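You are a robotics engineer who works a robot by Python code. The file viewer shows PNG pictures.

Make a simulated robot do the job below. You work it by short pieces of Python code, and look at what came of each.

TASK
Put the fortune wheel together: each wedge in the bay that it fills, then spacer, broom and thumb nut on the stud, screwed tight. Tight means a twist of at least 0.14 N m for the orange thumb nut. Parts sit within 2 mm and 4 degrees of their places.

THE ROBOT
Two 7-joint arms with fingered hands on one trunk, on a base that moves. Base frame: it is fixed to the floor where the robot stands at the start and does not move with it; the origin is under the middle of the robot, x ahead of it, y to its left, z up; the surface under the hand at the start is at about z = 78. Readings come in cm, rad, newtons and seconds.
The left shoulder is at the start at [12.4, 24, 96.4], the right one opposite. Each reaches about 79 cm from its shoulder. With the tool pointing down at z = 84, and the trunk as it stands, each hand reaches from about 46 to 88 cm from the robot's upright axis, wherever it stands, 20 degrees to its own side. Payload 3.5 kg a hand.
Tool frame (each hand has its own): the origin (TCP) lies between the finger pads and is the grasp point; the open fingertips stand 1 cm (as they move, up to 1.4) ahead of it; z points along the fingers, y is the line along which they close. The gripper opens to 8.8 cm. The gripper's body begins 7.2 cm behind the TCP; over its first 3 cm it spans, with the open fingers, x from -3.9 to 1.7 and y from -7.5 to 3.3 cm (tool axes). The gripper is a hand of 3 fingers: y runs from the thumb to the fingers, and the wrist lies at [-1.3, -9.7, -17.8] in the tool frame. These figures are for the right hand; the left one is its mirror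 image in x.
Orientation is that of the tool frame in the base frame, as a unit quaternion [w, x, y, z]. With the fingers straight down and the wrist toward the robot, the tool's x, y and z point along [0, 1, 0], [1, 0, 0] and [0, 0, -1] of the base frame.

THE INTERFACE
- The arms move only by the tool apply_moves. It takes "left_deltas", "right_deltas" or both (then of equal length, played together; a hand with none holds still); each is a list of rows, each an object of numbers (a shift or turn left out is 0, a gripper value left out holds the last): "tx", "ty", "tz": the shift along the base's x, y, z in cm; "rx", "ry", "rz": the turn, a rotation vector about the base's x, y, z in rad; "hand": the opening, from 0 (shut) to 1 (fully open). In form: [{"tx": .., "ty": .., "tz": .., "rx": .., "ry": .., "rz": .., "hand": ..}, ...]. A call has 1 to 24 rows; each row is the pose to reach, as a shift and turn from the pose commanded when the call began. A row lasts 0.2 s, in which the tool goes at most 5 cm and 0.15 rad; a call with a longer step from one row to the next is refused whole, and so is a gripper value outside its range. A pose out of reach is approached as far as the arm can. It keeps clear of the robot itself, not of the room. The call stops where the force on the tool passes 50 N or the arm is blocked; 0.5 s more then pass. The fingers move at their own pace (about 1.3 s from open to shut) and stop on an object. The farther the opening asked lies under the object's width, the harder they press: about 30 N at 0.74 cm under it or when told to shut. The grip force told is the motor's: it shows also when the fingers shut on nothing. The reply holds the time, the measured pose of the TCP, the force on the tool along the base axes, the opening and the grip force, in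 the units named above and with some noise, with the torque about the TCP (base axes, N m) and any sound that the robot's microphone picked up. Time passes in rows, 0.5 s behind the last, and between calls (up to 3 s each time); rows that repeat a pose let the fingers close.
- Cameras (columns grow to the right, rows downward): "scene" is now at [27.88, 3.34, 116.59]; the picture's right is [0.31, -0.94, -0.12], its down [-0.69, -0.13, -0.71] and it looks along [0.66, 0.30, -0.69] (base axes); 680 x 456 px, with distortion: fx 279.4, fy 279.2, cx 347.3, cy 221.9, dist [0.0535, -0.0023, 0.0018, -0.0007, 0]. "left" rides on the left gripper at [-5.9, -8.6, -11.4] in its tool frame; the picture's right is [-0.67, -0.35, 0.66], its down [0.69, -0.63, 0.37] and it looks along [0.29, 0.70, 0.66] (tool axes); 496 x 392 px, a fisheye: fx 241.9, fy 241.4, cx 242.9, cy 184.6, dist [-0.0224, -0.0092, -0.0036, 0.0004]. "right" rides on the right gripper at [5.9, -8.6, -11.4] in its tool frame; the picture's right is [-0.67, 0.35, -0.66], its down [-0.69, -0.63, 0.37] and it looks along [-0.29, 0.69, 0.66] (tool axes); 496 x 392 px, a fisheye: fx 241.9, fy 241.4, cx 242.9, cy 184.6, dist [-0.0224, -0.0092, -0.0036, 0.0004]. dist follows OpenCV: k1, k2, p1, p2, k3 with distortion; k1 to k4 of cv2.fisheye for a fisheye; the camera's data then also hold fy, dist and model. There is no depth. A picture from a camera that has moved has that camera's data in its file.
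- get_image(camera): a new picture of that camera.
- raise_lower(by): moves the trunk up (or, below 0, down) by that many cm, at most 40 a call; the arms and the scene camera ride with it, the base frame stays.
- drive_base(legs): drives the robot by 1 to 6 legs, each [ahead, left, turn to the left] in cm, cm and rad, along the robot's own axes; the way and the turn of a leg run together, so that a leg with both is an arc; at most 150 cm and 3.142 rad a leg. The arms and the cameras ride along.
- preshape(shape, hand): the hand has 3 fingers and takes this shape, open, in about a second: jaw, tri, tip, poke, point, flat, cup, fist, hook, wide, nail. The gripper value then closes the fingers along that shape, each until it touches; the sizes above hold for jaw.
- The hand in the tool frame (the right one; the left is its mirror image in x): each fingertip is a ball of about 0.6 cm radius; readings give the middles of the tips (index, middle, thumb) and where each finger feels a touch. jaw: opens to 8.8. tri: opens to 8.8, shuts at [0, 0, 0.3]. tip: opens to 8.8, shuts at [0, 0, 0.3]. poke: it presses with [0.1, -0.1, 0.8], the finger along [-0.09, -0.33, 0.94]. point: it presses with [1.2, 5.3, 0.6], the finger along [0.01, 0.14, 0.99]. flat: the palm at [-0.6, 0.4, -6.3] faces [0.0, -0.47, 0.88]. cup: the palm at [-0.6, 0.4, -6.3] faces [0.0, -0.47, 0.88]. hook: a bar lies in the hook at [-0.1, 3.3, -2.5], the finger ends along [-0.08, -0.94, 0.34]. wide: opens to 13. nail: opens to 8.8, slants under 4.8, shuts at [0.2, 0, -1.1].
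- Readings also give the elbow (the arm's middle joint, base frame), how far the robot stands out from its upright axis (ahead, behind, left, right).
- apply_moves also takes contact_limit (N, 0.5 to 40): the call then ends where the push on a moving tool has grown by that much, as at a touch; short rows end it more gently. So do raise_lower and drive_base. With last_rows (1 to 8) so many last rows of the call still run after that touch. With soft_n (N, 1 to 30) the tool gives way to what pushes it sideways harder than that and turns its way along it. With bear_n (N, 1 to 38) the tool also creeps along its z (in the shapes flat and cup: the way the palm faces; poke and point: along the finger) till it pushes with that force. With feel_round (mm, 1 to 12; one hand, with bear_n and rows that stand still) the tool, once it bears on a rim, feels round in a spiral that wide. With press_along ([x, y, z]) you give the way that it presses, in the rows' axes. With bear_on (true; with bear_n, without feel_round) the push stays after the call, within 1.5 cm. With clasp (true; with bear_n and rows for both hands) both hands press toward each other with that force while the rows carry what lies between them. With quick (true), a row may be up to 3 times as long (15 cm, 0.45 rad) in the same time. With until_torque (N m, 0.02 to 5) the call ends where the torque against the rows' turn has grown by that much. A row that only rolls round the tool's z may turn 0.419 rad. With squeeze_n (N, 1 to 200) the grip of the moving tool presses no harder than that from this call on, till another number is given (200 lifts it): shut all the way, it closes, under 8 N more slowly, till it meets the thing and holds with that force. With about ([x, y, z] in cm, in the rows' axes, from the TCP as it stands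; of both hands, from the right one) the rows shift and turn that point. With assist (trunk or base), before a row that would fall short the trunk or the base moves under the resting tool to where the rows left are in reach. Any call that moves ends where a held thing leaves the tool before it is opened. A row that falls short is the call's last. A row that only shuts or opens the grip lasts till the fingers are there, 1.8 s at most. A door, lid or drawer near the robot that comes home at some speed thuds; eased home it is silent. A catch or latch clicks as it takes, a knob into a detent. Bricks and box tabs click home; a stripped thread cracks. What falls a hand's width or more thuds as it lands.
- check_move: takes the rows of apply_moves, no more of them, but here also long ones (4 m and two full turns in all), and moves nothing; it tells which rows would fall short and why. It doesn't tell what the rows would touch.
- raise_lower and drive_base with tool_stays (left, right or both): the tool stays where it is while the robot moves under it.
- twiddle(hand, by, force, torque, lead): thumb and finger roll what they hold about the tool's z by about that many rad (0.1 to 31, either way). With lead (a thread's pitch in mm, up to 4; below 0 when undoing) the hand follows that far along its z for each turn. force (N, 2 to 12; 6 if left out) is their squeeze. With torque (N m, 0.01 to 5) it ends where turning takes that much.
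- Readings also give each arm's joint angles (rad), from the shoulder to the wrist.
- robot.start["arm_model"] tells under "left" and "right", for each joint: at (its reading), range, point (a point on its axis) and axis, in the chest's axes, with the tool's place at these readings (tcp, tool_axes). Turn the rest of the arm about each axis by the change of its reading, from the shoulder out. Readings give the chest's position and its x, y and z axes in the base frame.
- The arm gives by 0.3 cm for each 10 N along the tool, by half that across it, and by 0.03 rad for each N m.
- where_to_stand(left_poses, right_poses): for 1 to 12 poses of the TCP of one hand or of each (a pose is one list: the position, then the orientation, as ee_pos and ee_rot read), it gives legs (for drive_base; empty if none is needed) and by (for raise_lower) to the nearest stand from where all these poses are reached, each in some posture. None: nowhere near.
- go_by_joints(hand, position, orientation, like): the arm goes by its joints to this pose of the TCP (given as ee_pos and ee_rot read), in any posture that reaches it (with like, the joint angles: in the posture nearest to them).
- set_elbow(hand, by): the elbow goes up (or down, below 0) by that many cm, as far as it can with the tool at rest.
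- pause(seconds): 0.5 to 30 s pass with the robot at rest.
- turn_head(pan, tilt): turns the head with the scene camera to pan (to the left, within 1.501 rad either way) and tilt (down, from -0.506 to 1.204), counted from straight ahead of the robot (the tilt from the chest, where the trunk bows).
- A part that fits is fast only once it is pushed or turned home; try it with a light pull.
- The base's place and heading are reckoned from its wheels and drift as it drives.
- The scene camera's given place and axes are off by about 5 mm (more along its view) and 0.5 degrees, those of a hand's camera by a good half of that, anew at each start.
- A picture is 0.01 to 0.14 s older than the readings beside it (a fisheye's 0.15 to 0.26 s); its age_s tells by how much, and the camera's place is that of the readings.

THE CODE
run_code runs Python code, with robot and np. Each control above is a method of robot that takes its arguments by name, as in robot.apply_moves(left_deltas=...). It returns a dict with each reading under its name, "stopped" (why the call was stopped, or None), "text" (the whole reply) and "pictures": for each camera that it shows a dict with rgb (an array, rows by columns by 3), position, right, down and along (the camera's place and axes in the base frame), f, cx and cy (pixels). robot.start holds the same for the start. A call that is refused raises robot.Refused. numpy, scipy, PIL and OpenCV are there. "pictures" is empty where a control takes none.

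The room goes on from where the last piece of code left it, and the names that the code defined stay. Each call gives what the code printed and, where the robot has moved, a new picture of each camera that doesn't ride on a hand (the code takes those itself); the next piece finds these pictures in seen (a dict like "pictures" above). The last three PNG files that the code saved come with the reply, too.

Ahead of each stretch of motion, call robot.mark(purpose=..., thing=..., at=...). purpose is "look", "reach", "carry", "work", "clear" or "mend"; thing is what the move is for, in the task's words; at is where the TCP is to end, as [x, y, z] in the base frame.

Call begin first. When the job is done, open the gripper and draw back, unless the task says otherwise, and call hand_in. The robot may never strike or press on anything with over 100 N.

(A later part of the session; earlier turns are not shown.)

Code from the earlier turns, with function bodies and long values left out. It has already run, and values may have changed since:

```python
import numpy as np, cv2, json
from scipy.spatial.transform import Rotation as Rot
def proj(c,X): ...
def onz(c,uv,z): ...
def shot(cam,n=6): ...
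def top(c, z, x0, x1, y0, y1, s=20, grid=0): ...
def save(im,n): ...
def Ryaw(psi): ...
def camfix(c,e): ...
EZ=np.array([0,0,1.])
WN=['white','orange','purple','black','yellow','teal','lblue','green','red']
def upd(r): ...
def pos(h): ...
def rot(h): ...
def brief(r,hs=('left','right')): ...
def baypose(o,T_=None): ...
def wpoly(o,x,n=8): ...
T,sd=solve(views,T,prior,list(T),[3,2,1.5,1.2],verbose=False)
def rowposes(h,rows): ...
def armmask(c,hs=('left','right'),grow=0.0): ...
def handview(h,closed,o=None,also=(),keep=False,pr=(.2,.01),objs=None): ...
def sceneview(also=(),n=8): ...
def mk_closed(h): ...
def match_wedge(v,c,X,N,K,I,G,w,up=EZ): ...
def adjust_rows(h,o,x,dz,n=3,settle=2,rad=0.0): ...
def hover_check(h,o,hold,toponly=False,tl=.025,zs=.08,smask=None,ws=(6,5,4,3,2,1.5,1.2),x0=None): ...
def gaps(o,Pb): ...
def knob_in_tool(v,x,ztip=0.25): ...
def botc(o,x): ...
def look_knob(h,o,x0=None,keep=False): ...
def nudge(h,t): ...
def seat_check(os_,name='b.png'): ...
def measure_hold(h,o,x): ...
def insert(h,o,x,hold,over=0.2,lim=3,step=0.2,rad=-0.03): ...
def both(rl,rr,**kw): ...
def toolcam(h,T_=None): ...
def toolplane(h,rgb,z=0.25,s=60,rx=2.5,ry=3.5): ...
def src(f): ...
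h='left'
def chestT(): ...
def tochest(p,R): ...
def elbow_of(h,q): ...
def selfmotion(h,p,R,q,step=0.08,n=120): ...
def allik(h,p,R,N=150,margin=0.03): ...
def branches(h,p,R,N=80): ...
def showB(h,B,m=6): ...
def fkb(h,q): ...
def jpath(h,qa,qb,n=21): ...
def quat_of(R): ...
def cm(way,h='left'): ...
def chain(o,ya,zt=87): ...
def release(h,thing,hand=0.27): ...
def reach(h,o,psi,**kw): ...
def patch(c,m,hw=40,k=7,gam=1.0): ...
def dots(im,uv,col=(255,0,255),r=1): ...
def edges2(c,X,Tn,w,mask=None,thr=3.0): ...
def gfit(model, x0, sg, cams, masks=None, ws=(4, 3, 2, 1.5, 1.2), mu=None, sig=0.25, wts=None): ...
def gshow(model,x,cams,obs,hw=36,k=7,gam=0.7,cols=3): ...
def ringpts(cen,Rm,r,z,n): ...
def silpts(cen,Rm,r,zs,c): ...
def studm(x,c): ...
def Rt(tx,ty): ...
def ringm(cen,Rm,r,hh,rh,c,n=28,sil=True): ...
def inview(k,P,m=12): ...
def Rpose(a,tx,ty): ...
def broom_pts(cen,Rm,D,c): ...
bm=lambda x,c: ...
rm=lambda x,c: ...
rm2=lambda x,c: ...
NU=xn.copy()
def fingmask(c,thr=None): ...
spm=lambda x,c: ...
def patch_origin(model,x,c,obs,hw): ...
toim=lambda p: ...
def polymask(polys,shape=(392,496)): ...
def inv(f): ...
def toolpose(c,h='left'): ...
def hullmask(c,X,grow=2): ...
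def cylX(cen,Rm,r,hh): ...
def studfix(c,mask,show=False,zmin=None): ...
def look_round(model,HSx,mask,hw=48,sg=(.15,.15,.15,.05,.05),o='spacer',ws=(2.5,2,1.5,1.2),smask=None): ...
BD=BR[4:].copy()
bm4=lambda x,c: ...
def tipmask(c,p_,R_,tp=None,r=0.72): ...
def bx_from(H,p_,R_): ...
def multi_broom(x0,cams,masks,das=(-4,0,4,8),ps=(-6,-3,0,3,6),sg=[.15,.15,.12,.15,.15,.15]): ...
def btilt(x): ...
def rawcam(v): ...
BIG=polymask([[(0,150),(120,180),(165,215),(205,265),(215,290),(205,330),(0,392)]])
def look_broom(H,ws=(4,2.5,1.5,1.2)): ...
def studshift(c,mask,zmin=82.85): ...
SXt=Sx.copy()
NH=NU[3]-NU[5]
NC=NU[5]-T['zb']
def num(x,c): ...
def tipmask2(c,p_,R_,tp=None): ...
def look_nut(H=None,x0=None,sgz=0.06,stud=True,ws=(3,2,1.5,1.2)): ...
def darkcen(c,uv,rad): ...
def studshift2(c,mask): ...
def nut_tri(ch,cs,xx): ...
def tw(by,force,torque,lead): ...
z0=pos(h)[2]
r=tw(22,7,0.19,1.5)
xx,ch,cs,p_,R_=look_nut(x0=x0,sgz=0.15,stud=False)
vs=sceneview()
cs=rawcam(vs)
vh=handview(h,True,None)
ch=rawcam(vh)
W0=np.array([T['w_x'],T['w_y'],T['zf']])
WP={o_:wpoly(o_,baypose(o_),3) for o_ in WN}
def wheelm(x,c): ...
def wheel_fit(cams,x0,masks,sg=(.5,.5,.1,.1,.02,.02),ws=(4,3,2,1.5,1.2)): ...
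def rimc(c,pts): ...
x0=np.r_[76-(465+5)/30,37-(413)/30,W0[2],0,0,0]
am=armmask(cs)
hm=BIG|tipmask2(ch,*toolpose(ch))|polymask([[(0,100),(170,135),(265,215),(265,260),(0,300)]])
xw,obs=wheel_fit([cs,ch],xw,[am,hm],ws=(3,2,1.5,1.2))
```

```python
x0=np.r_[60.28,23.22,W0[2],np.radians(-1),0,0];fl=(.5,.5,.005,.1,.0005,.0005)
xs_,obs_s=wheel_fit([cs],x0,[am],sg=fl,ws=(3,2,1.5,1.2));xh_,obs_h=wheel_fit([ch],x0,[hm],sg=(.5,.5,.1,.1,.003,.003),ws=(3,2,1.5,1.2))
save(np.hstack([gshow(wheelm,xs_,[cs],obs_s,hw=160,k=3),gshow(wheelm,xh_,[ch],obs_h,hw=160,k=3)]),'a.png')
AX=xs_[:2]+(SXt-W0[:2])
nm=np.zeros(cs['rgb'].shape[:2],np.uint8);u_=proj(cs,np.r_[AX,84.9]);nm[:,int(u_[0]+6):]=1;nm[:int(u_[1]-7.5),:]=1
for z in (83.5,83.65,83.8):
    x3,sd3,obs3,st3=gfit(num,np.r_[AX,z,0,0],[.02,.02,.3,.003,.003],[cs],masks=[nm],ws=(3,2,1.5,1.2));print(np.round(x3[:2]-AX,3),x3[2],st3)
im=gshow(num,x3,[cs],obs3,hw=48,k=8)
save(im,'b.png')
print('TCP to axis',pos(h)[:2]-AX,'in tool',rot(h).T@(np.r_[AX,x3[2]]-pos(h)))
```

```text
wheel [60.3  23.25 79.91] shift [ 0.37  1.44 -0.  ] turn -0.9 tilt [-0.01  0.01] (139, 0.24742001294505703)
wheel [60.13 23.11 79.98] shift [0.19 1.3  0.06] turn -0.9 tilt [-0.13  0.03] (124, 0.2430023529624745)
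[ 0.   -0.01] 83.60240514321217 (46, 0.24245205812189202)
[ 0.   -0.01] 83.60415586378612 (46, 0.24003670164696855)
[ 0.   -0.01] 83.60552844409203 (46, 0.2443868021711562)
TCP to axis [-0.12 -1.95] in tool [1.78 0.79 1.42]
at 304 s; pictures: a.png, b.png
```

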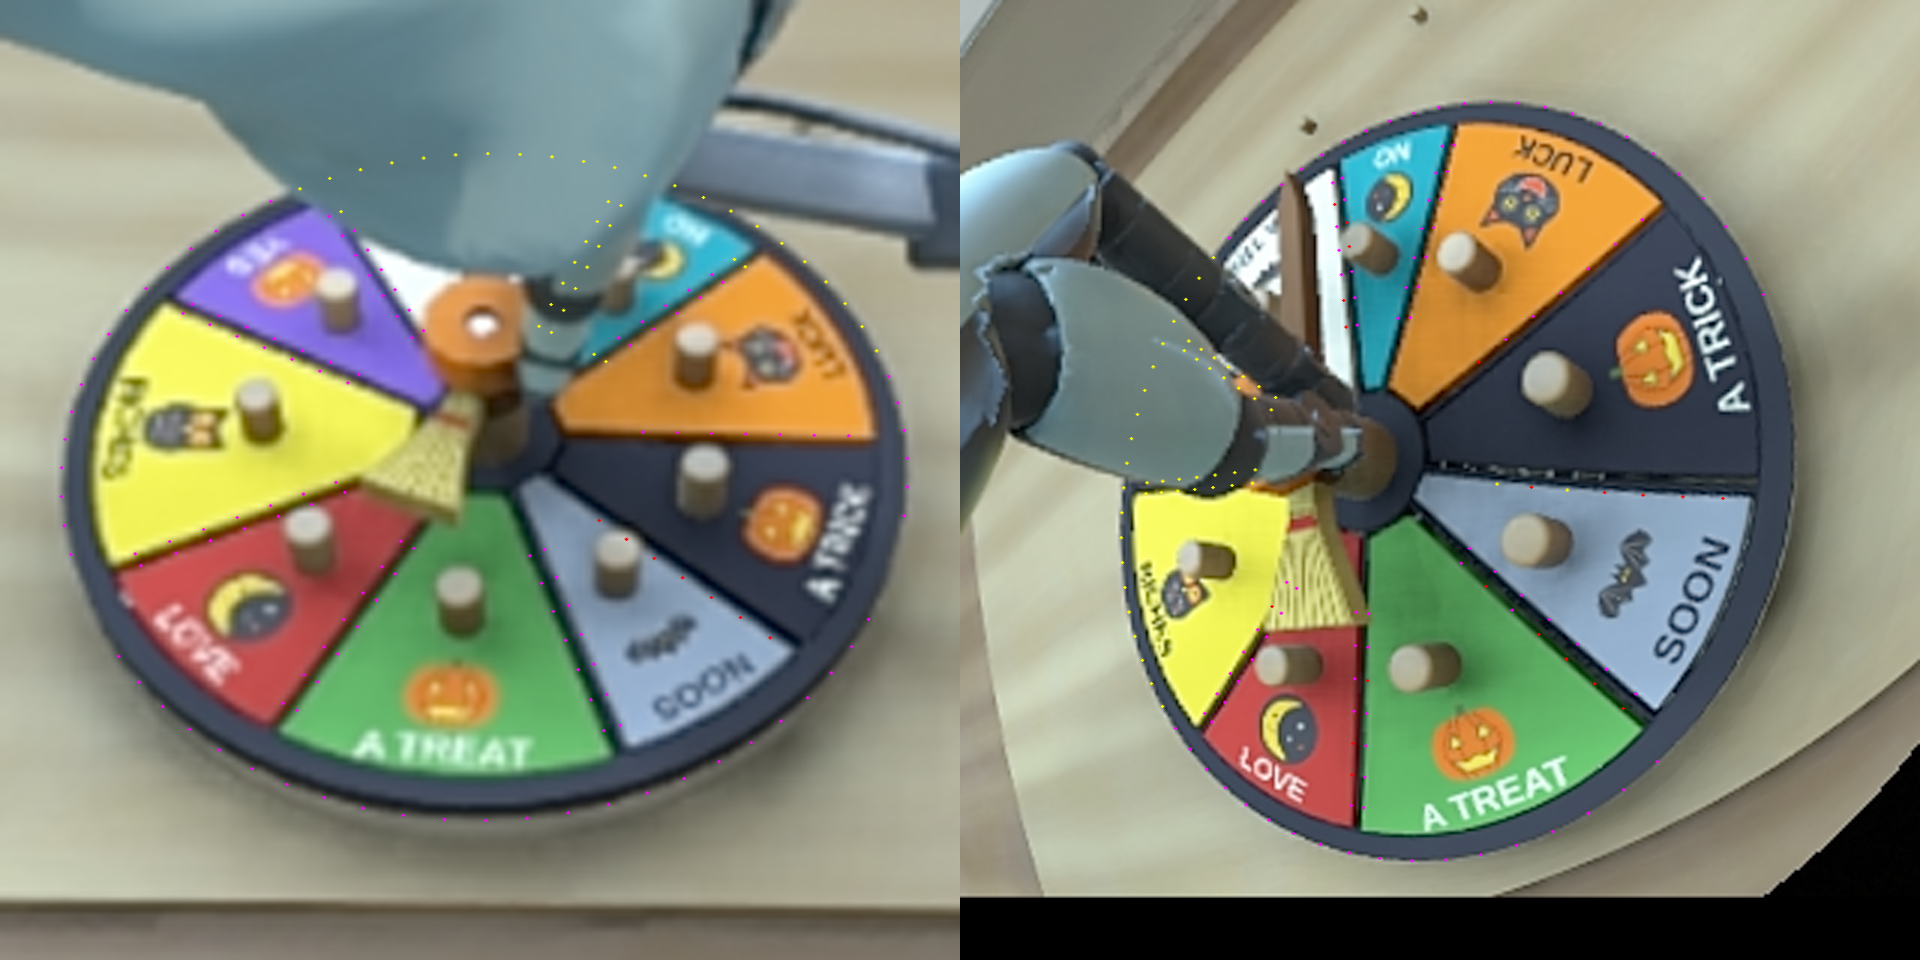

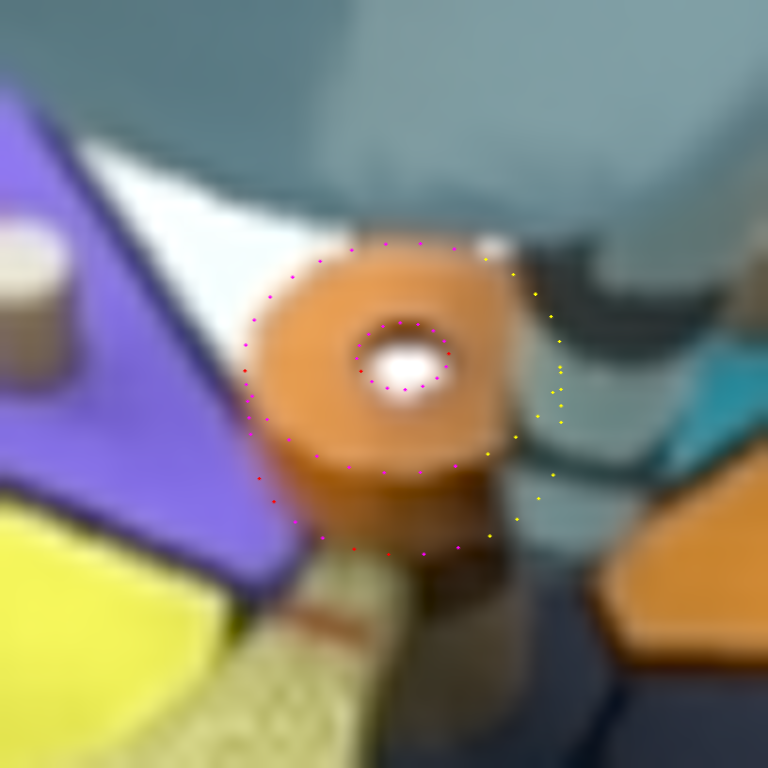

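```python
WC=np.array([60.25,23.2]);AX=WC+(SXt-W0[:2]);print(AX,np.degrees(baypose('lblue')[3]),np.degrees(baypose('black')[3]))
def Rpoke(yw,frac=1.0):
    R=Ryaw(np.radians(yw));f=R@np.array([-0.09,-0.33,0.94]);f/=np.linalg.norm(f);ax=np.cross(f,-EZ);s=np.linalg.norm(ax)
    return Rot.from_rotvec(ax/s*np.arcsin(s)*frac).as_matrix()@R
def prow(h,p,R,**kw):
    d=np.array(p)-pos(h);rv=Rot.from_matrix(R@rot(h).T).as_rotvec()
    return dict(tx=float(d[0]),ty=float(d[1]),tz=float(d[2]),rx=float(rv[0]),ry=float(rv[1]),rz=float(rv[2]),**kw)
ZW=T['zf']+T['th']
for az,yw in ((-128,45),(-128,30),(-93,45),(-93,30),(-100,18)):
    PP=np.r_[WC+8.9*np.array([np.cos(np.radians(az)),np.sin(np.radians(az))]),ZW];R=Rpoke(yw);tcp=PP-R@np.array([0.1,-0.1,0.8])
    rr=[prow('right',tcp+[2,-5,7],R),prow('right',tcp+[0,0,3],R),prow('right',tcp,R),prow('right',tcp,R),prow('right',tcp,R)]
    rl=[prow('left',np.r_[AX,87.5],Ryaw(np.radians(-15))),prow('left',np.r_[AX,86],Ryaw(np.radians(-15))),prow('left',np.r_[AX,84.8],Ryaw(np.radians(-15))),prow('left',np.r_[AX,84.8],Ryaw(np.radians(-45))),prow('left',np.r_[AX,84.8],Ryaw(np.radians(-80)))]
    print(az,yw,np.round(tcp,1),robot.check_move(left_deltas=rl,right_deltas=rr)['text'].split('\n')[0][:220])
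```

```text
[60.26 23.23] -127.08775736994919 -92.32716035141814
-128 45 [54.8 15.9 81.5] right hand would fall short: row 2, 3, 4, 5 (row 2: joint 4, 5 at its end (1 is at the shoulder); short by 1.9 cm and 0.0 rad; another posture of the arm reaches the last pose; with assist the robot looks for a place fro
-128 30 [54.7 16.  81.5] right hand would fall short: row 2, 3, 4, 5 (row 2: joint 4, 5 at its end (1 is at the shoulder); short by 4.3 cm and 0.0 rad; another posture of the arm reaches the last pose; with assist the robot looks for a place fro
-93 45 [59.8 14.1 81.5] right hand would fall short: row 3, 4, 5 (row 3: joint 5 at its end (1 is at the shoulder); short by 1.4 cm and 0.0 rad; another posture of the arm reaches the last pose; with assist the robot looks for a place from whic
-93 30 [59.7 14.1 81.5] right hand would fall short: row 2, 3, 4, 5 (row 2: joint 5 at its end (1 is at the shoulder); short by 3.1 cm and 0.0 rad; another posture of the arm reaches the last pose; with assist the robot looks for a place from w
-100 18 [58.6 14.2 81.5] every row is in reach
at 304 s; pictures: scene
```

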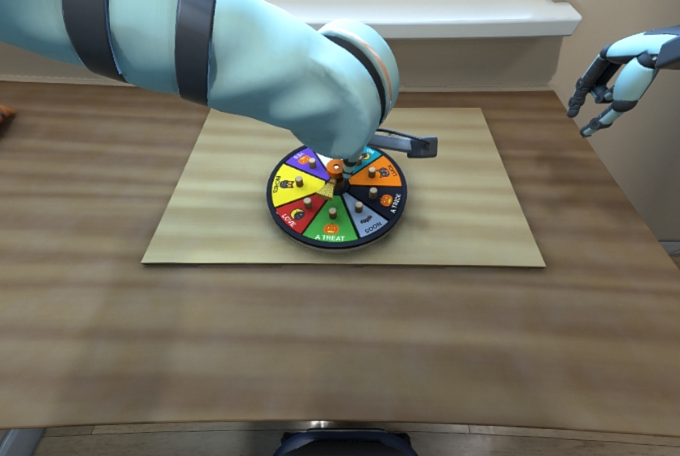

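```python
def hand_spheres(kind):
    S=[((0,-7.5,-15.0),4.2),((-1.3,-9.7,-17.8),4.6),((-1.1,-4.5,-11.5),3.4),((-1.1,-4.7,-8.7),2.9),((-1.1,0.4,-8.9),2.9),((5.9,-9.0,-12.2),2.7),((3,-9.3,-14),1.8)]
    if kind=='jaw':
        for x in (0.5,-0.9): S+=[((x,1.9,0.3),0.7),((x,3.3,-2),0.9),((x,4.6,-4.5),1.1),((x,3.6,-7),1.2)]
        S+=[((0,-1.9,0.2),0.7),((0,-3.0,-2),1.0),((0,-4.0,-5),1.7)]
    else:
        S+=[((0.15,0.1,0.2),0.65),((0.35,0.9,-2),0.8),((0.5,1.8,-4.5),1.0),((0.6,2.2,-7),1.3),((-0.9,1.8,-4.5),1.6),((0,-3,-4.5),1.7)]
    return np.array([s[0] for s in S],float),np.array([s[1] for s in S])
def hand_clear(pl,Rl,pr,Rr):
    A,ra=hand_spheres('jaw');A=A*[-1,1,1];B,rb=hand_spheres('poke');A=pl+A@Rl.T;B=pr+B@Rr.T
    D=np.linalg.norm(A[:,None]-B[None],axis=2)-ra[:,None]-rb[None];i,j=np.unravel_index(D.argmin(),D.shape);return D.min(),i,j
def Rlean(yw,az,deg):
    ax=np.cross(EZ,[np.cos(np.radians(az)),np.sin(np.radians(az)),0]);return Rot.from_rotvec(ax*np.radians(deg)).as_matrix()@Ryaw(np.radians(yw))
C=[]
for az in (-127,-100,-88,-60,-45):
  for yw in (0,15,30,45,55):
    for laz,deg in ((0,0),(az,10),(az,20),(yw+180,10),(yw+180,19)):
        PP=np.r_[WC+8.9*np.array([np.cos(np.radians(az)),np.sin(np.radians(az))]),ZW];R=Rlean(yw,laz,deg);tcp=PP-R@np.array([0.1,-0.1,0.8])
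        cl=min(hand_clear(np.r_[AX,84.8],Ryaw(np.radians(p)),tcp,R)[0] for p in range(-80,-14,8))
        f=R@np.array([-0.09,-0.33,0.94]);C.append((round(cl,1),az,yw,laz,deg,round(float(np.degrees(np.arccos(-f[2]/np.linalg.norm(f))))),tcp,R))
C.sort(key=lambda c:-c[0]);n=0
for c_ in C:
    if c_[5]>20 or c_[0]<1.0: continue
    tcp,R=c_[6:];rr=[prow('right',tcp+[2,-5,7],R),prow('right',tcp+[0,0,3],R),prow('right',tcp+[0,0,-0.5],R)]
    s=robot.check_move(right_deltas=rr,left_deltas=[rl[0],rl[1],rl[2]])['text'].split('\n')[0];n+=1
    print(c_[:6],'OK' if 'every row' in s else s[35:95])
    if n>45: break
```

```text
(np.float64(4.1), -127, 30, -127, 20, 3)  3 (row 2: joint 4, 5 at its end (1 is at the shoulder); sho
(np.float64(4.1), -127, 30, 210, 19, 5) (row 3: joint 5 at its end (1 is at the shoulder); short by 
(np.float64(4.0), -127, 15, -127, 20, 8) OK
(np.float64(3.9), -127, 45, -127, 20, 2)  3 (row 2: joint 4, 5 at its end (1 is at the shoulder); sho
(np.float64(3.9), -127, 45, 225, 19, 5)  3 (row 2: joint 4, 5 at its end (1 is at the shoulder); sho
(np.float64(3.8), -127, 55, -127, 20, 6)  3 (row 2: joint 5 at its end (1 is at the shoulder); short 
(np.float64(3.8), -60, 45, -60, 20, 20) OK
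(np.float64(3.7), -127, 15, 195, 19, 5) OK
(np.float64(3.7), -127, 55, 235, 19, 5) (row 3: joint 5 at its end (1 is at the shoulder); short by 
(np.float64(3.4), -60, 55, -60, 20, 17) OK
(np.float64(3.3), -88, 30, -88, 20, 16) OK
(np.float64(3.1), -127, 45, -127, 10, 10) OK
(np.float64(3.1), -127, 45, 225, 10, 11) OK
(np.float64(3.0), -127, 30, 210, 10, 11) OK
(np.float64(3.0), -100, 30, -100, 20, 12) (row 3: joint 5 at its end (1 is at the shoulder); short by 
(np.float64(3.0), -60, 30, -60, 10, 20) OK
(np.float64(3.0), -45, 45, -45, 10, 20) OK
(np.float64(2.9), -127, 55, -127, 10, 11) OK
(np.float64(2.9), -127, 55, 235, 10, 11) OK
(np.float64(2.9), -88, 45, -88, 20, 11) OK
(np.float64(2.8), -127, 30, -127, 10, 10) OK
(np.float64(2.7), -127, 0, -127, 20, 13) OK
(np.float64(2.7), -100, 45, -100, 20, 7) OK
(np.float64(2.7), -88, 55, -88, 20, 7) OK
(np.float64(2.6), -100, 15, -100, 20, 17) OK
(np.float64(2.6), -100, 55, -100, 20, 3) OK
(np.float64(2.6), -45, 55, -45, 10, 18) (row 1: joint 7 at its end (1 is at the shoulder); short by 
(np.float64(2.5), -100, 55, 235, 19, 5) OK
(np.float64(2.4), -100, 45, 225, 19, 5)  3 (row 2: joint 5 at its end (1 is at the shoulder); short 
(np.float64(2.4), -60, 45, -60, 10, 17) OK
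(np.float64(2.3), -88, 15, -88, 20, 20) OK
(np.float64(2.2), -127, 0, 180, 19, 5) OK
(np.float64(2.2), -127, 15, -127, 10, 11) OK
(np.float64(2.2), -100, 30, 210, 19, 5)  3 (row 2: joint 5 at its end (1 is at the shoulder); short 
(np.float64(2.1), -100, 15, 195, 19, 5) OK
(np.float64(2.0), -88, 30, -88, 10, 15) OK
(np.float64(2.0), -88, 55, 235, 19, 5) OK
(np.float64(2.0), -60, 55, -60, 10, 15) OK
(np.float64(1.9), -88, 45, 225, 19, 5) (row 3: joint 5 at its end (1 is at the shoulder); short by 
(np.float64(1.7), -88, 30, 210, 19, 5)  3 (row 2: joint 5 at its end (1 is at the shoulder); short 
(np.float64(1.6), -100, 30, -100, 10, 13) OK
(np.float64(1.6), -88, 15, 195, 19, 5) OK
(np.float64(1.6), -60, 55, 235, 19, 5) OK
(np.float64(1.5), -127, 15, 195, 10, 11) OK
(np.float64(1.5), -127, 45, 0, 0, 20) OK
(np.float64(1.5), -88, 45, -88, 10, 13) OK
at 304 s; pictures: scene
```

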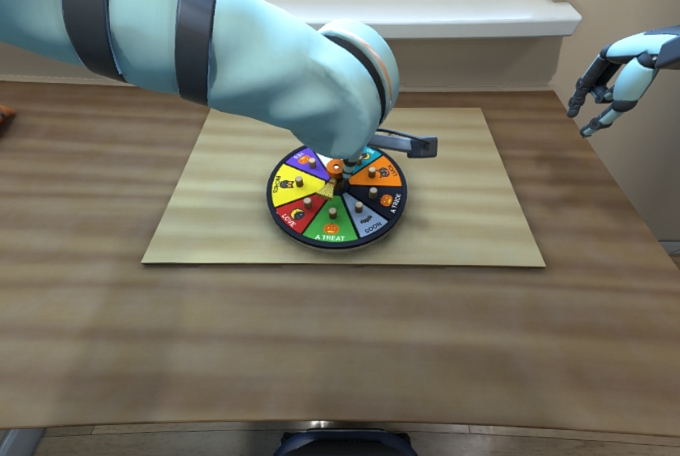

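```python
az=-127.5
PP=np.r_[WC+8.9*np.array([np.cos(np.radians(az)),np.sin(np.radians(az))]),ZW];RR=Rlean(45,az,10);TR=PP-RR@np.array([0.1,-0.1,0.8])
def srows(h,pts,Rend,n,**kw):
    from scipy.interpolate import PchipInterpolator as PI
    P=np.vstack([pos(h)]+[np.array(p,float) for p in pts]);s=np.r_[0,np.cumsum(np.linalg.norm(np.diff(P,axis=0),axis=1))];f=PI(s/s[-1],P)
    rv=Rot.from_matrix(Rend@rot(h).T).as_rotvec();u=np.arange(1,n+1)/n;u=u-np.sin(2*np.pi*u)/(2*np.pi)*0.8
    return [dict(zip(('tx','ty','tz','rx','ry','rz'),map(float,np.r_[f(a)-P[0],rv*a])),**kw) for a in u]
pl=pos('left');away=pl[:2]-AX;away/=np.linalg.norm(away)
rl_=srows('left',[np.r_[pl[:2]+0.25*away,pl[2]+0.7],np.r_[pl[:2]+0.2*away,86.7],np.r_[AX,87.4]],Ryaw(np.radians(-15)),9)
rr_=srows('right',[TR+[1.5,-5,5]],RR,9)
for (a,A),(b,B) in zip(rowposes('left',rl_),rowposes('right',rr_)): print(np.round(a,1),np.round(b,1),round(hand_clear(a,A,b,B)[0],1))
ok=min(hand_clear(a,A,b,B)[0] for (a,A),(b,B) in zip(rowposes('left',rl_),rowposes('right',rr_)))>2.5
print(ok,max(np.linalg.norm(np.diff([[0,0,0]]+[[q['tx'],q['ty'],q['tz']] for q in rr_],axis=0),axis=1)))
```

```text
[60.2 21.3 85. ] [70.8 -5.9 92. ] 13.1
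[60.2 21.3 85.1] [70.4 -5.4 91.9] 12.7
[60.2 21.2 85.4] [69.4 -4.2 91.5] 11.7
[60.2 21.1 85.9] [67.6 -2.1 90.8] 10.0
[60.2 21.1 86.6] [65.   0.9 89.8] 8.2
[60.2 21.4 87. ] [62.2  4.3 88.7] 7.1
[60.2 22.  87.3] [59.6  7.3 87.7] 7.2
[60.2 22.7 87.4] [57.8  9.4 87. ] 7.8
[60.3 23.  87.4] [56.8 10.5 86.6] 7.7
[60.3 23.2 87.4] [56.4 11.  86.5] 7.5
True 4.536222797263318
at 304 s; pictures: none, as the robot has not moved
```

```python
robot.mark(purpose='mend',thing='orange thumb nut',at=np.round(np.r_[AX,87.4],2).tolist())
r=both(rl_,rr_)
if r is not None and r['stopped'] is None:
    r=upd(robot.preshape(shape='jaw',hand='left'))
    r=upd(robot.preshape(shape='poke',hand='right'));brief(r)
    cl=shot('left',6);cr=shot('right',6);vs=sceneview();cs=rawcam(vs)
    save(np.hstack([cv2.resize(np.clip(q['rgb'],0,255),None,fx=1.9,fy=1.9,interpolation=cv2.INTER_CUBIC) for q in (cl,cr)]),'a.png')
```

```text
t 306.0 stopped: None
left [60.3, 23.34, 87.24] yaw -15.11 zaxis [-1.0, -6.0] F [0.0, -0.3, -0.5] M [0.02, 0.02, -0.01] w 0.02 gf 7.1
   tips [[-0.09, 0.33, 0.37], [0.81, -0.35, -4.35], [0.19, -0.48, 0.41]] q [2.239, 0.998, -1.614, 1.93, 1.662, -1.087, 1.29] elbow [33.76, 49.86, 110.4]
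right [56.39, 11.19, 86.44] yaw 44.79 zaxis [111.0, 142.0] F [0.0, -1.0, -1.0] M [-0.04, -0.01, 0.04] w 2.04 gf 0.0
   tips [[0.09, 1.88, 0.34], [-0.76, -0.31, -4.08], [0.0, -1.86, 0.27]] q [2.267, 1.328, -1.71, 2.454, -2.513, 1.126, -1.974] elbow [52.38, -26.01, 111.31]
   > left joints allow a turn about the tool's z of: [1.745, -1.92]
   > right joints allow a turn about the tool's z of: [1.571, -0.524]
   base [6.7, 4.12, 0.312] chest [14.84, 6.85, 98.09]
t 308.5 stopped: None
left [60.18, 23.31, 87.35] yaw -15.11 zaxis [-1.0, -6.0] F [-0.1, 0.2, 0.1] M [0.01, 0.0, -0.01] w 8.67 gf 0.0
   tips [[-0.5, 4.92, 0.29], [1.01, 4.99, 0.26], [-0.05, -5.11, 0.14]] q [2.241, 1.0, -1.614, 1.934, 1.662, -1.089, 1.292] elbow [33.79, 49.7, 110.37]
right [56.4, 11.23, 86.47] yaw 44.53 zaxis [110.0, 140.0] F [0.6, 0.3, -1.0] M [0.0, -0.01, 0.01] w 0.0 gf 0.1
   tips [[0.13, 0.67, 0.37], [-0.84, -0.25, -3.37], [0.89, 0.21, -3.24]] q [2.267, 1.326, -1.709, 2.454, -2.512, 1.126, -1.976] elbow [52.38, -26.01, 111.31]
   base [6.7, 4.12, 0.312] chest [14.85, 6.85, 98.09]
s135 view fix [ 0.01  0.   -0.01 -0.01  0.08 -0.01] n 98 med 0.13
at 308 s; pictures: scene, a.png
```

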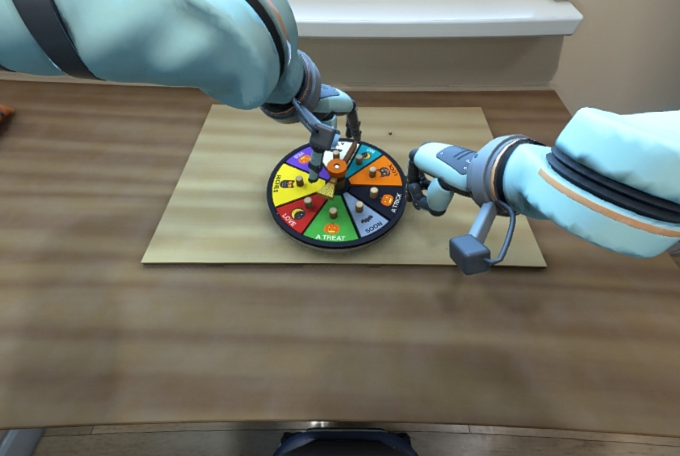

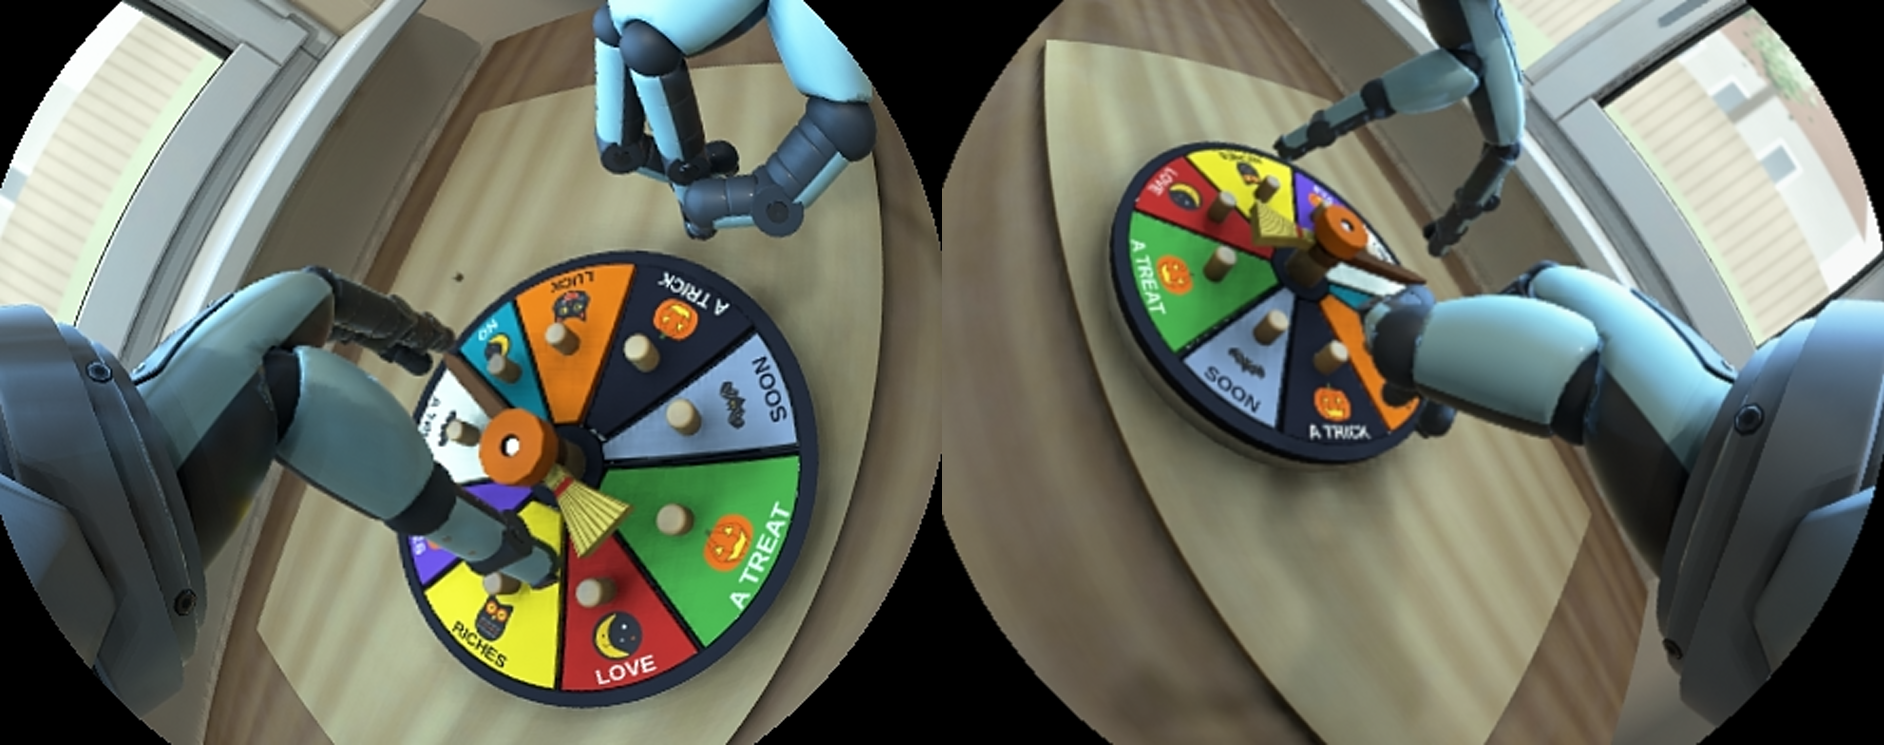

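```python
def calcam(c,h):
    return camfix(c,np.array([T[h+str(i)] for i in range(6)]))
cl_,cr_=calcam(cl,'left'),calcam(cr,'right')
hmL=BIG|polymask([[(0,150),(170,135),(245,175),(215,215),(300,290),(270,320),(0,392)]]);hmR=polymask([[(215,150),(330,130),(496,150),(496,392),(400,392),(330,240),(215,215)],[(170,70),(260,0),(330,0),(300,100),(255,140)]])
x0=np.r_[WC,W0[2],np.radians(-1),0,0];camsF=[]
for c_,m_ in ((cs,armmask(cs)),(cl_,hmL),(cr_,hmR)):
    xw,ob=wheel_fit([c_],x0,[m_],sg=(.3,.3,.005 if c_ is cs else .1,.05,.002,.002),ws=(3,2,1.5,1.2));camsF.append((c_,xw))
WC=np.mean([q[1][:2] for q in camsF],0);AX=WC+(SXt-W0[:2]);print('WC',WC,'AX',AX)
cams=[]
for c_,xw in camsF:
    c2=dict(c_);c2['position']=c_['position']-(xw[:3]-np.r_[WC,W0[2]]);cams.append(c2)
x3,sd3,obs3,st3=gfit(num,np.r_[AX,83.58,0,0],[.1,.1,.3,.03,.03],cams,ws=(3,2,1.5,1.2));print('nut',np.round(x3[:2]-AX,3),'z %.3f'%x3[2],np.round(np.degrees(x3[3:]),1),st3)
im=gshow(num,x3,cams,obs3,hw=36,k=8)
nmask=[hullmask(c_,cylX(x3[:3]+[0,0,NC],np.eye(3),NU[2],NH),1) for c_ in cams]
xB,sd_,obs,st=multi_broom(np.r_[AX,82.7,np.radians(-4),0,0],cams,[nmask[0],nmask[1]|hmL,nmask[2]|hmR],das=(-6,-3,0,3),ps=(0,))
print('broom',np.round(xB[:2]-AX,2),'bottom z %.2f top %.2f'%(xB[2],xB[2]+BD[1]),btilt(xB),st)
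save(im,'a.png');save(gshow(bm4,xB,cams,obs,hw=72,k=4),'b.png')
```

```text
wheel [60.3  23.22 79.91] shift [ 0.36  1.41 -0.  ] turn -1.1 tilt [-0.12  0.13] (140, 0.22369816774870882)
wheel [60.28 23.31 79.89] shift [ 0.35  1.5  -0.02] turn -0.8 tilt [0.01 0.03] (134, 0.20190164204120004)
wheel [60.29 23.24 80.06] shift [0.35 1.43 0.15] turn -0.9 tilt [-0.07 -0.03] (117, 0.20176202133041515)
WC [60.29 23.26] AX [60.3  23.28]
nut [ 0.01 -0.02] z 83.640 [ 0.5 -0.6] (189, 0.22782429639786272)
[136, 135, 106, 87]
broom [-0.   -0.05] bottom z 82.70 top 83.46 dir -4.4 handle up -0.0 roll 0.4 (156, 0.2179489236421997)
at 308 s; pictures: a.png, b.png
```

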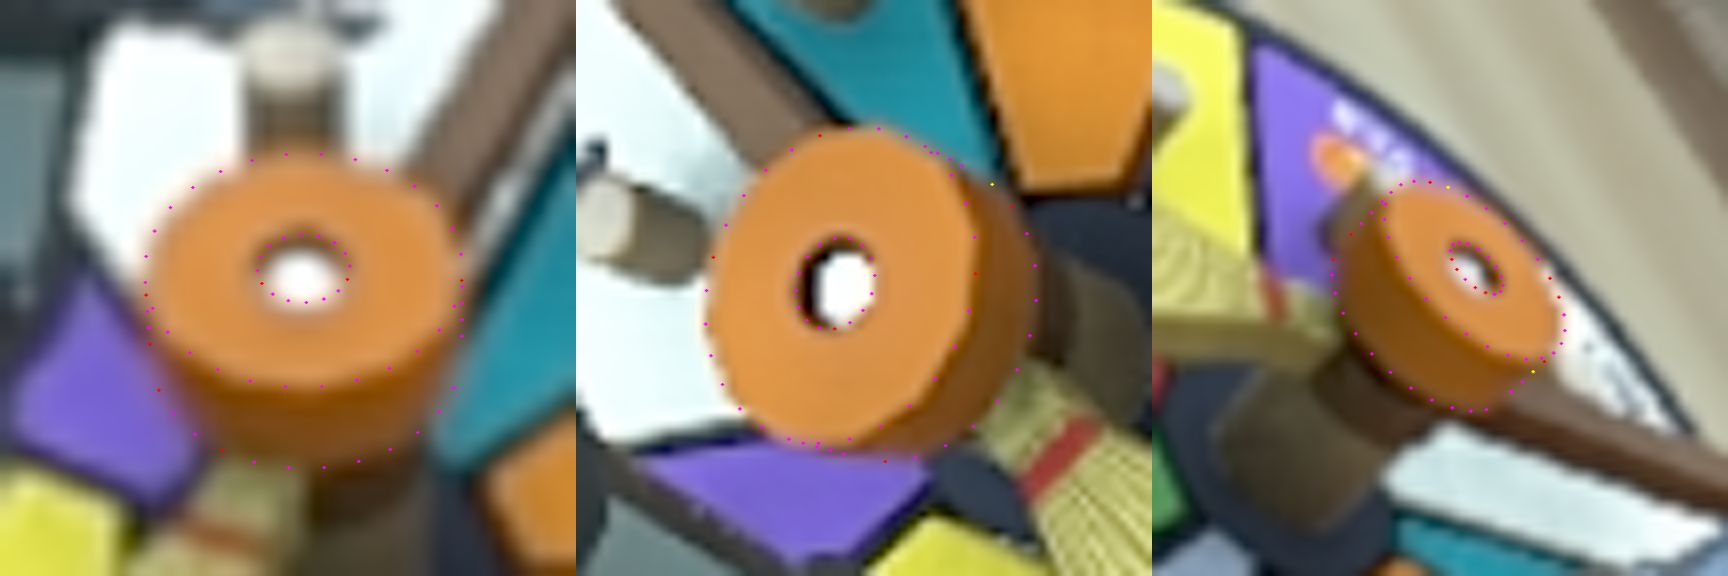

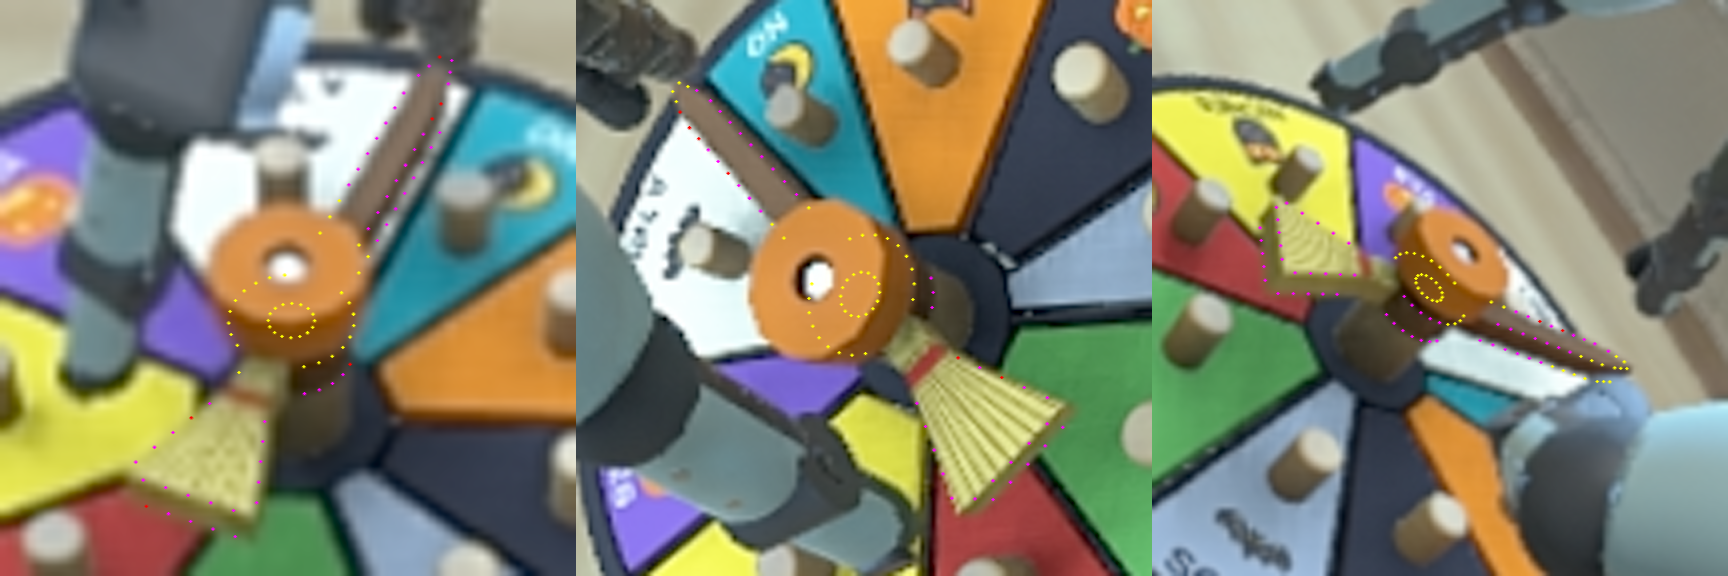

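```python
PP=np.r_[WC+9.2*np.array([np.cos(np.radians(az)),np.sin(np.radians(az))]),ZW];TR=PP-RR@np.array([0.1,-0.1,0.8])
RL=Ryaw(np.radians(-15));GL=np.r_[AX,84.8]-RL@np.array([0.1,-0.05,0])
rl_=srows('left',[GL+[0,0,1.3],GL],RL,9,hand=0.47)
rr_=srows('right',[TR+[0.2,-1.0,3.2],TR+[0,0,0.55]],RR,9)
cl_min=min(hand_clear(a,A,b,B)[0] for (a,A),(b,B) in zip(rowposes('left',rl_),rowposes('right',rr_)));print(cl_min)
robot.mark(purpose='mend',thing='orange thumb nut',at=np.round(GL,2).tolist())
r=both(rl_,rr_,contact_limit=4)
cl=shot('left',6);cr=shot('right',6)
save(np.hstack([cv2.resize(np.clip(q['rgb'],0,255),None,fx=1.9,fy=1.9,interpolation=cv2.INTER_CUBIC) for q in (cl,cr)]),'a.png')
c=calcam(cl,'left');p_,R_=toolpose(c)
x4,sd4,obs4,st4=gfit(num,x3,[.2,.2,.03,.005,.005],[c],masks=[tipmask2(c,p_,R_)],ws=(3,2,1.5,1.2));print('nut in tool',np.round(R_.T@(x4[:3]-p_),2),st4)
save(gshow(num,x4,[c],obs4,hw=60,k=7),'b.png')
```

```text
3.7099396313300974
t 312.7 stopped: None
left [60.33, 23.0, 84.73] yaw -14.70 zaxis [-4.0, 2.0] F [0.6, 0.0, 0.1] M [-0.03, -0.02, 0.0] w 4.19 gf 0.2
   tips [[-0.53, 2.71, 0.3], [0.86, 2.59, 0.24], [-0.02, -2.81, 0.25]] q [2.189, 0.963, -1.635, 1.932, 1.573, -1.073, 1.346] elbow [34.79, 49.46, 109.47]
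right [54.65, 15.69, 82.22] yaw 45.15 zaxis [100.0, 133.0] F [0.4, 0.0, 0.1] M [0.03, 0.01, 0.0] w 0.0 gf 0.0
   tips [[0.25, 0.11, 0.22], [-0.81, -0.24, -3.87], [0.55, -0.31, -3.55]] q [2.175, 1.082, -1.733, 2.386, -2.717, 1.222, -1.817] elbow [55.28, -19.36, 109.1]
   > left joints allow a turn about the tool's z of: [1.92, -1.92]
   > right joints allow a turn about the tool's z of: [1.222, -0.698]
   base [6.7, 4.12, 0.312] chest [14.69, 6.73, 98.42]
nut in tool [ 0.04 -0.04  1.09] (63, 0.271473477198554)
at 313 s; pictures: scene, a.png, b.png
```

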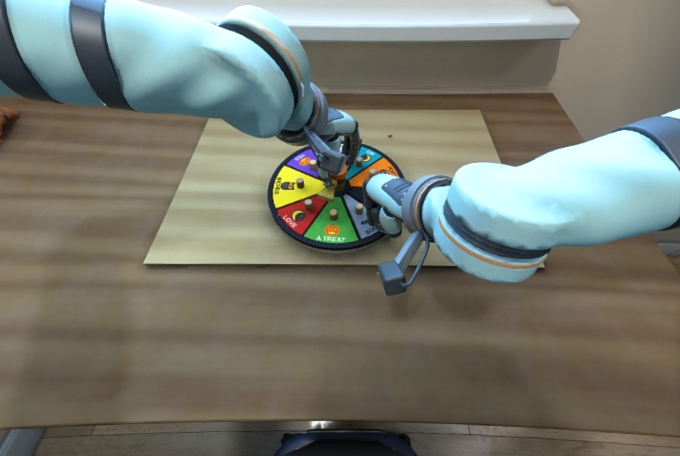

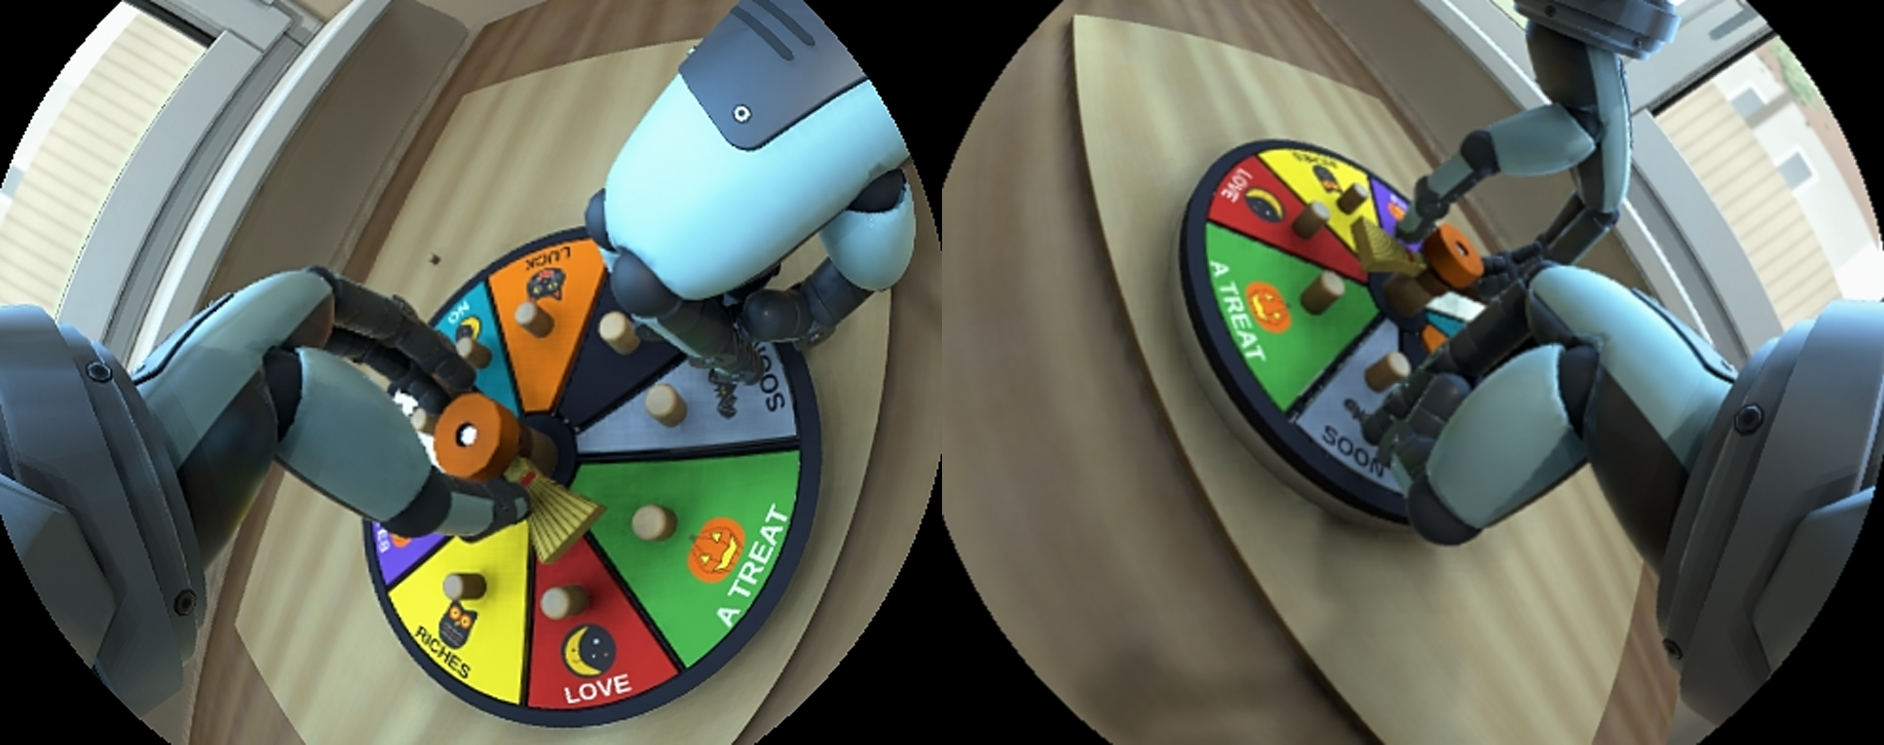

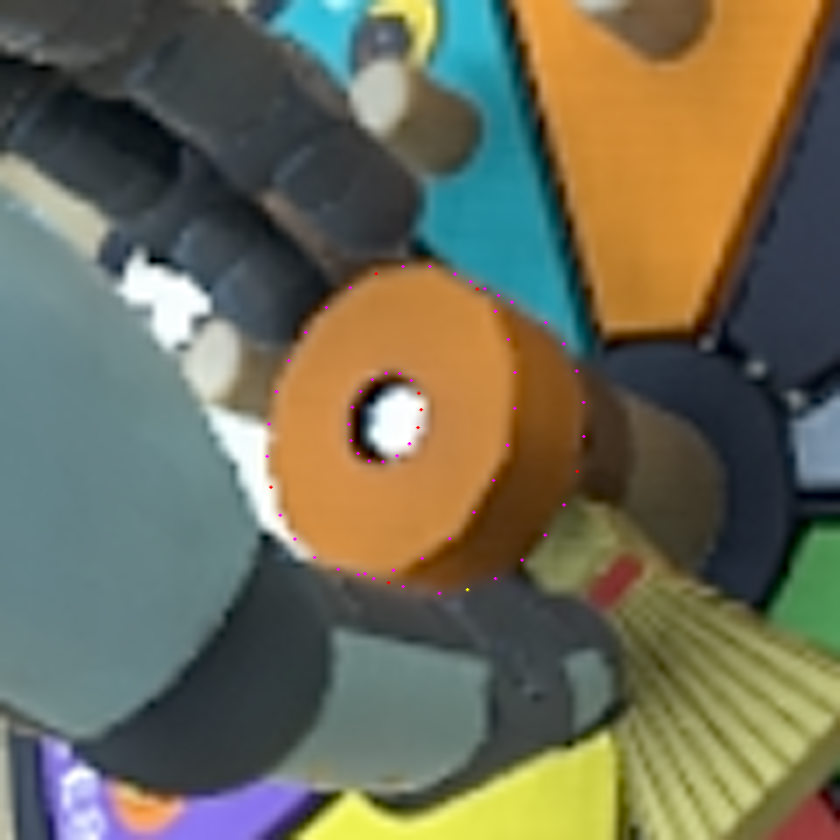

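```python
robot.mark(purpose='work',thing='fortune wheel',at=np.round(TR,2).tolist())
r=upd(robot.apply_moves(right_deltas=[dict(tz=0.0)]*10,bear_n=8,press_along=[0,0,-1],bear_on=True));brief(r)
```

```text
t 315.0 stopped: None
left [60.28, 23.01, 84.77] yaw -14.70 zaxis [-4.0, 5.0] F [0.1, 0.1, -0.5] M [-0.01, 0.02, -0.02] w 4.19 gf 0.0
   tips [[-0.53, 2.71, 0.3], [0.86, 2.59, 0.24], [-0.02, -2.81, 0.25]] q [2.189, 0.962, -1.635, 1.93, 1.573, -1.072, 1.346] elbow [34.79, 49.46, 109.47]
right [54.8, 15.84, 81.51] yaw 45.15 zaxis [104.0, 136.0] F [1.9, 0.3, 8.5] M [0.05, -0.02, 0.0] w 0.0 gf 0.0
   tips [[0.24, -0.13, 0.18], [-0.81, -0.24, -3.87], [0.55, -0.31, -3.55]] q [2.155, 1.073, -1.74, 2.384, -2.751, 1.223, -1.806] elbow [55.44, -19.61, 108.7]
   > left_mean force: [-0.01, -0.21, -0.11]
   > right_mean force: [0.95, 0.33, 5.7]
   > right_still pressing with: 8
   > right_touch: [[0.38, 0.28, 0.77], -, -]
   > right joints allow a turn about the tool's z of: [1.222, -0.698]
   base [6.7, 4.13, 0.312] chest [14.54, 6.81, 98.46]
at 315 s; pictures: scene
```

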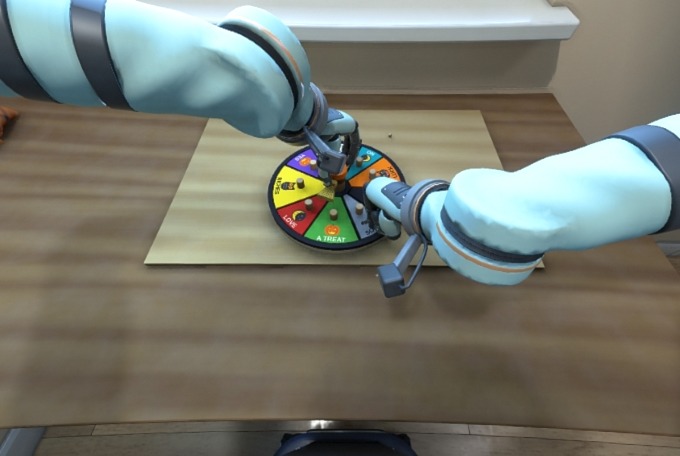

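```python
robot.mark(purpose='work',thing='orange thumb nut',at=pos('left').round(2).tolist())
r=upd(robot.apply_moves(left_deltas=[dict(hand=0.0)],squeeze_n=20));brief(r)
def torq(n=12):
    rs=[robot.get_image(camera='left') for i in range(n)]
    if 'left_wrist_torque' not in rs[0]: return None
    M=np.array([q['left_wrist_torque'] for q in rs]);F=np.array([q['left_wrist_force'] for q in rs]);print('M',np.round(M.mean(0),3),'sd',np.round(M.std(0),3),'F',np.round(F.mean(0),2),'t',rs[0].get('t'),rs[-1].get('t'));return M.mean(0)
M0=torq()
cl=shot('left',6);c=calcam(cl,'left');p_,R_=toolpose(c)
x4,sd4,obs4,st4=gfit(num,x4,[.2,.2,.03,.005,.005],[c],masks=[tipmask2(c,p_,R_)],ws=(3,2,1.5,1.2));print('nut in tool',np.round(R_.T@(x4[:3]-p_),2),st4)
save(gshow(num,x4,[c],obs4,hw=60,k=7),'b.png')
```

```text
t 316.7 stopped: None
left [60.22, 23.03, 84.77] yaw -14.70 zaxis [-4.0, 5.0] F [-1.3, -0.8, -0.1] M [-0.04, 0.04, 0.02] w 2.0 gf 20.4
   tips [[-0.48, 1.56, 0.35], [0.87, 1.44, 0.35], [-0.01, -1.75, 0.18]] q [2.189, 0.962, -1.635, 1.932, 1.573, -1.072, 1.346] elbow [34.79, 49.46, 109.47]
right [54.75, 15.81, 81.52] yaw 45.15 zaxis [104.0, 136.0] F [0.5, 0.4, 8.9] M [0.06, -0.03, 0.0] w 0.0 gf 0.1
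   tips [[0.27, 0.0, 0.22], [-0.81, -0.24, -3.87], [0.55, -0.31, -3.55]] q [2.155, 1.073, -1.738, 2.384, -2.751, 1.225, -1.806] elbow [55.44, -19.61, 108.7]
   > left_mean force: [0.1, -0.35, 0.03]
   > left_touch: [[-0.42, 1.24, 0.29], [0.82, 1.17, 0.29], [0.01, -1.43, 0.18]]
   > right_mean force: [0.84, 0.51, 7.98]
   > right_still pressing with: 8
   > right_touch: [[0.39, 0.29, 0.75], -, -]
   > left joints allow a turn about the tool's z of: [1.92, -1.92]
   base [6.7, 4.12, 0.312] chest [14.53, 6.79, 98.46]
nut in tool [ 0.17 -0.12  1.06] (44, 0.22736738209306995)
at 317 s; pictures: scene, b.png
```

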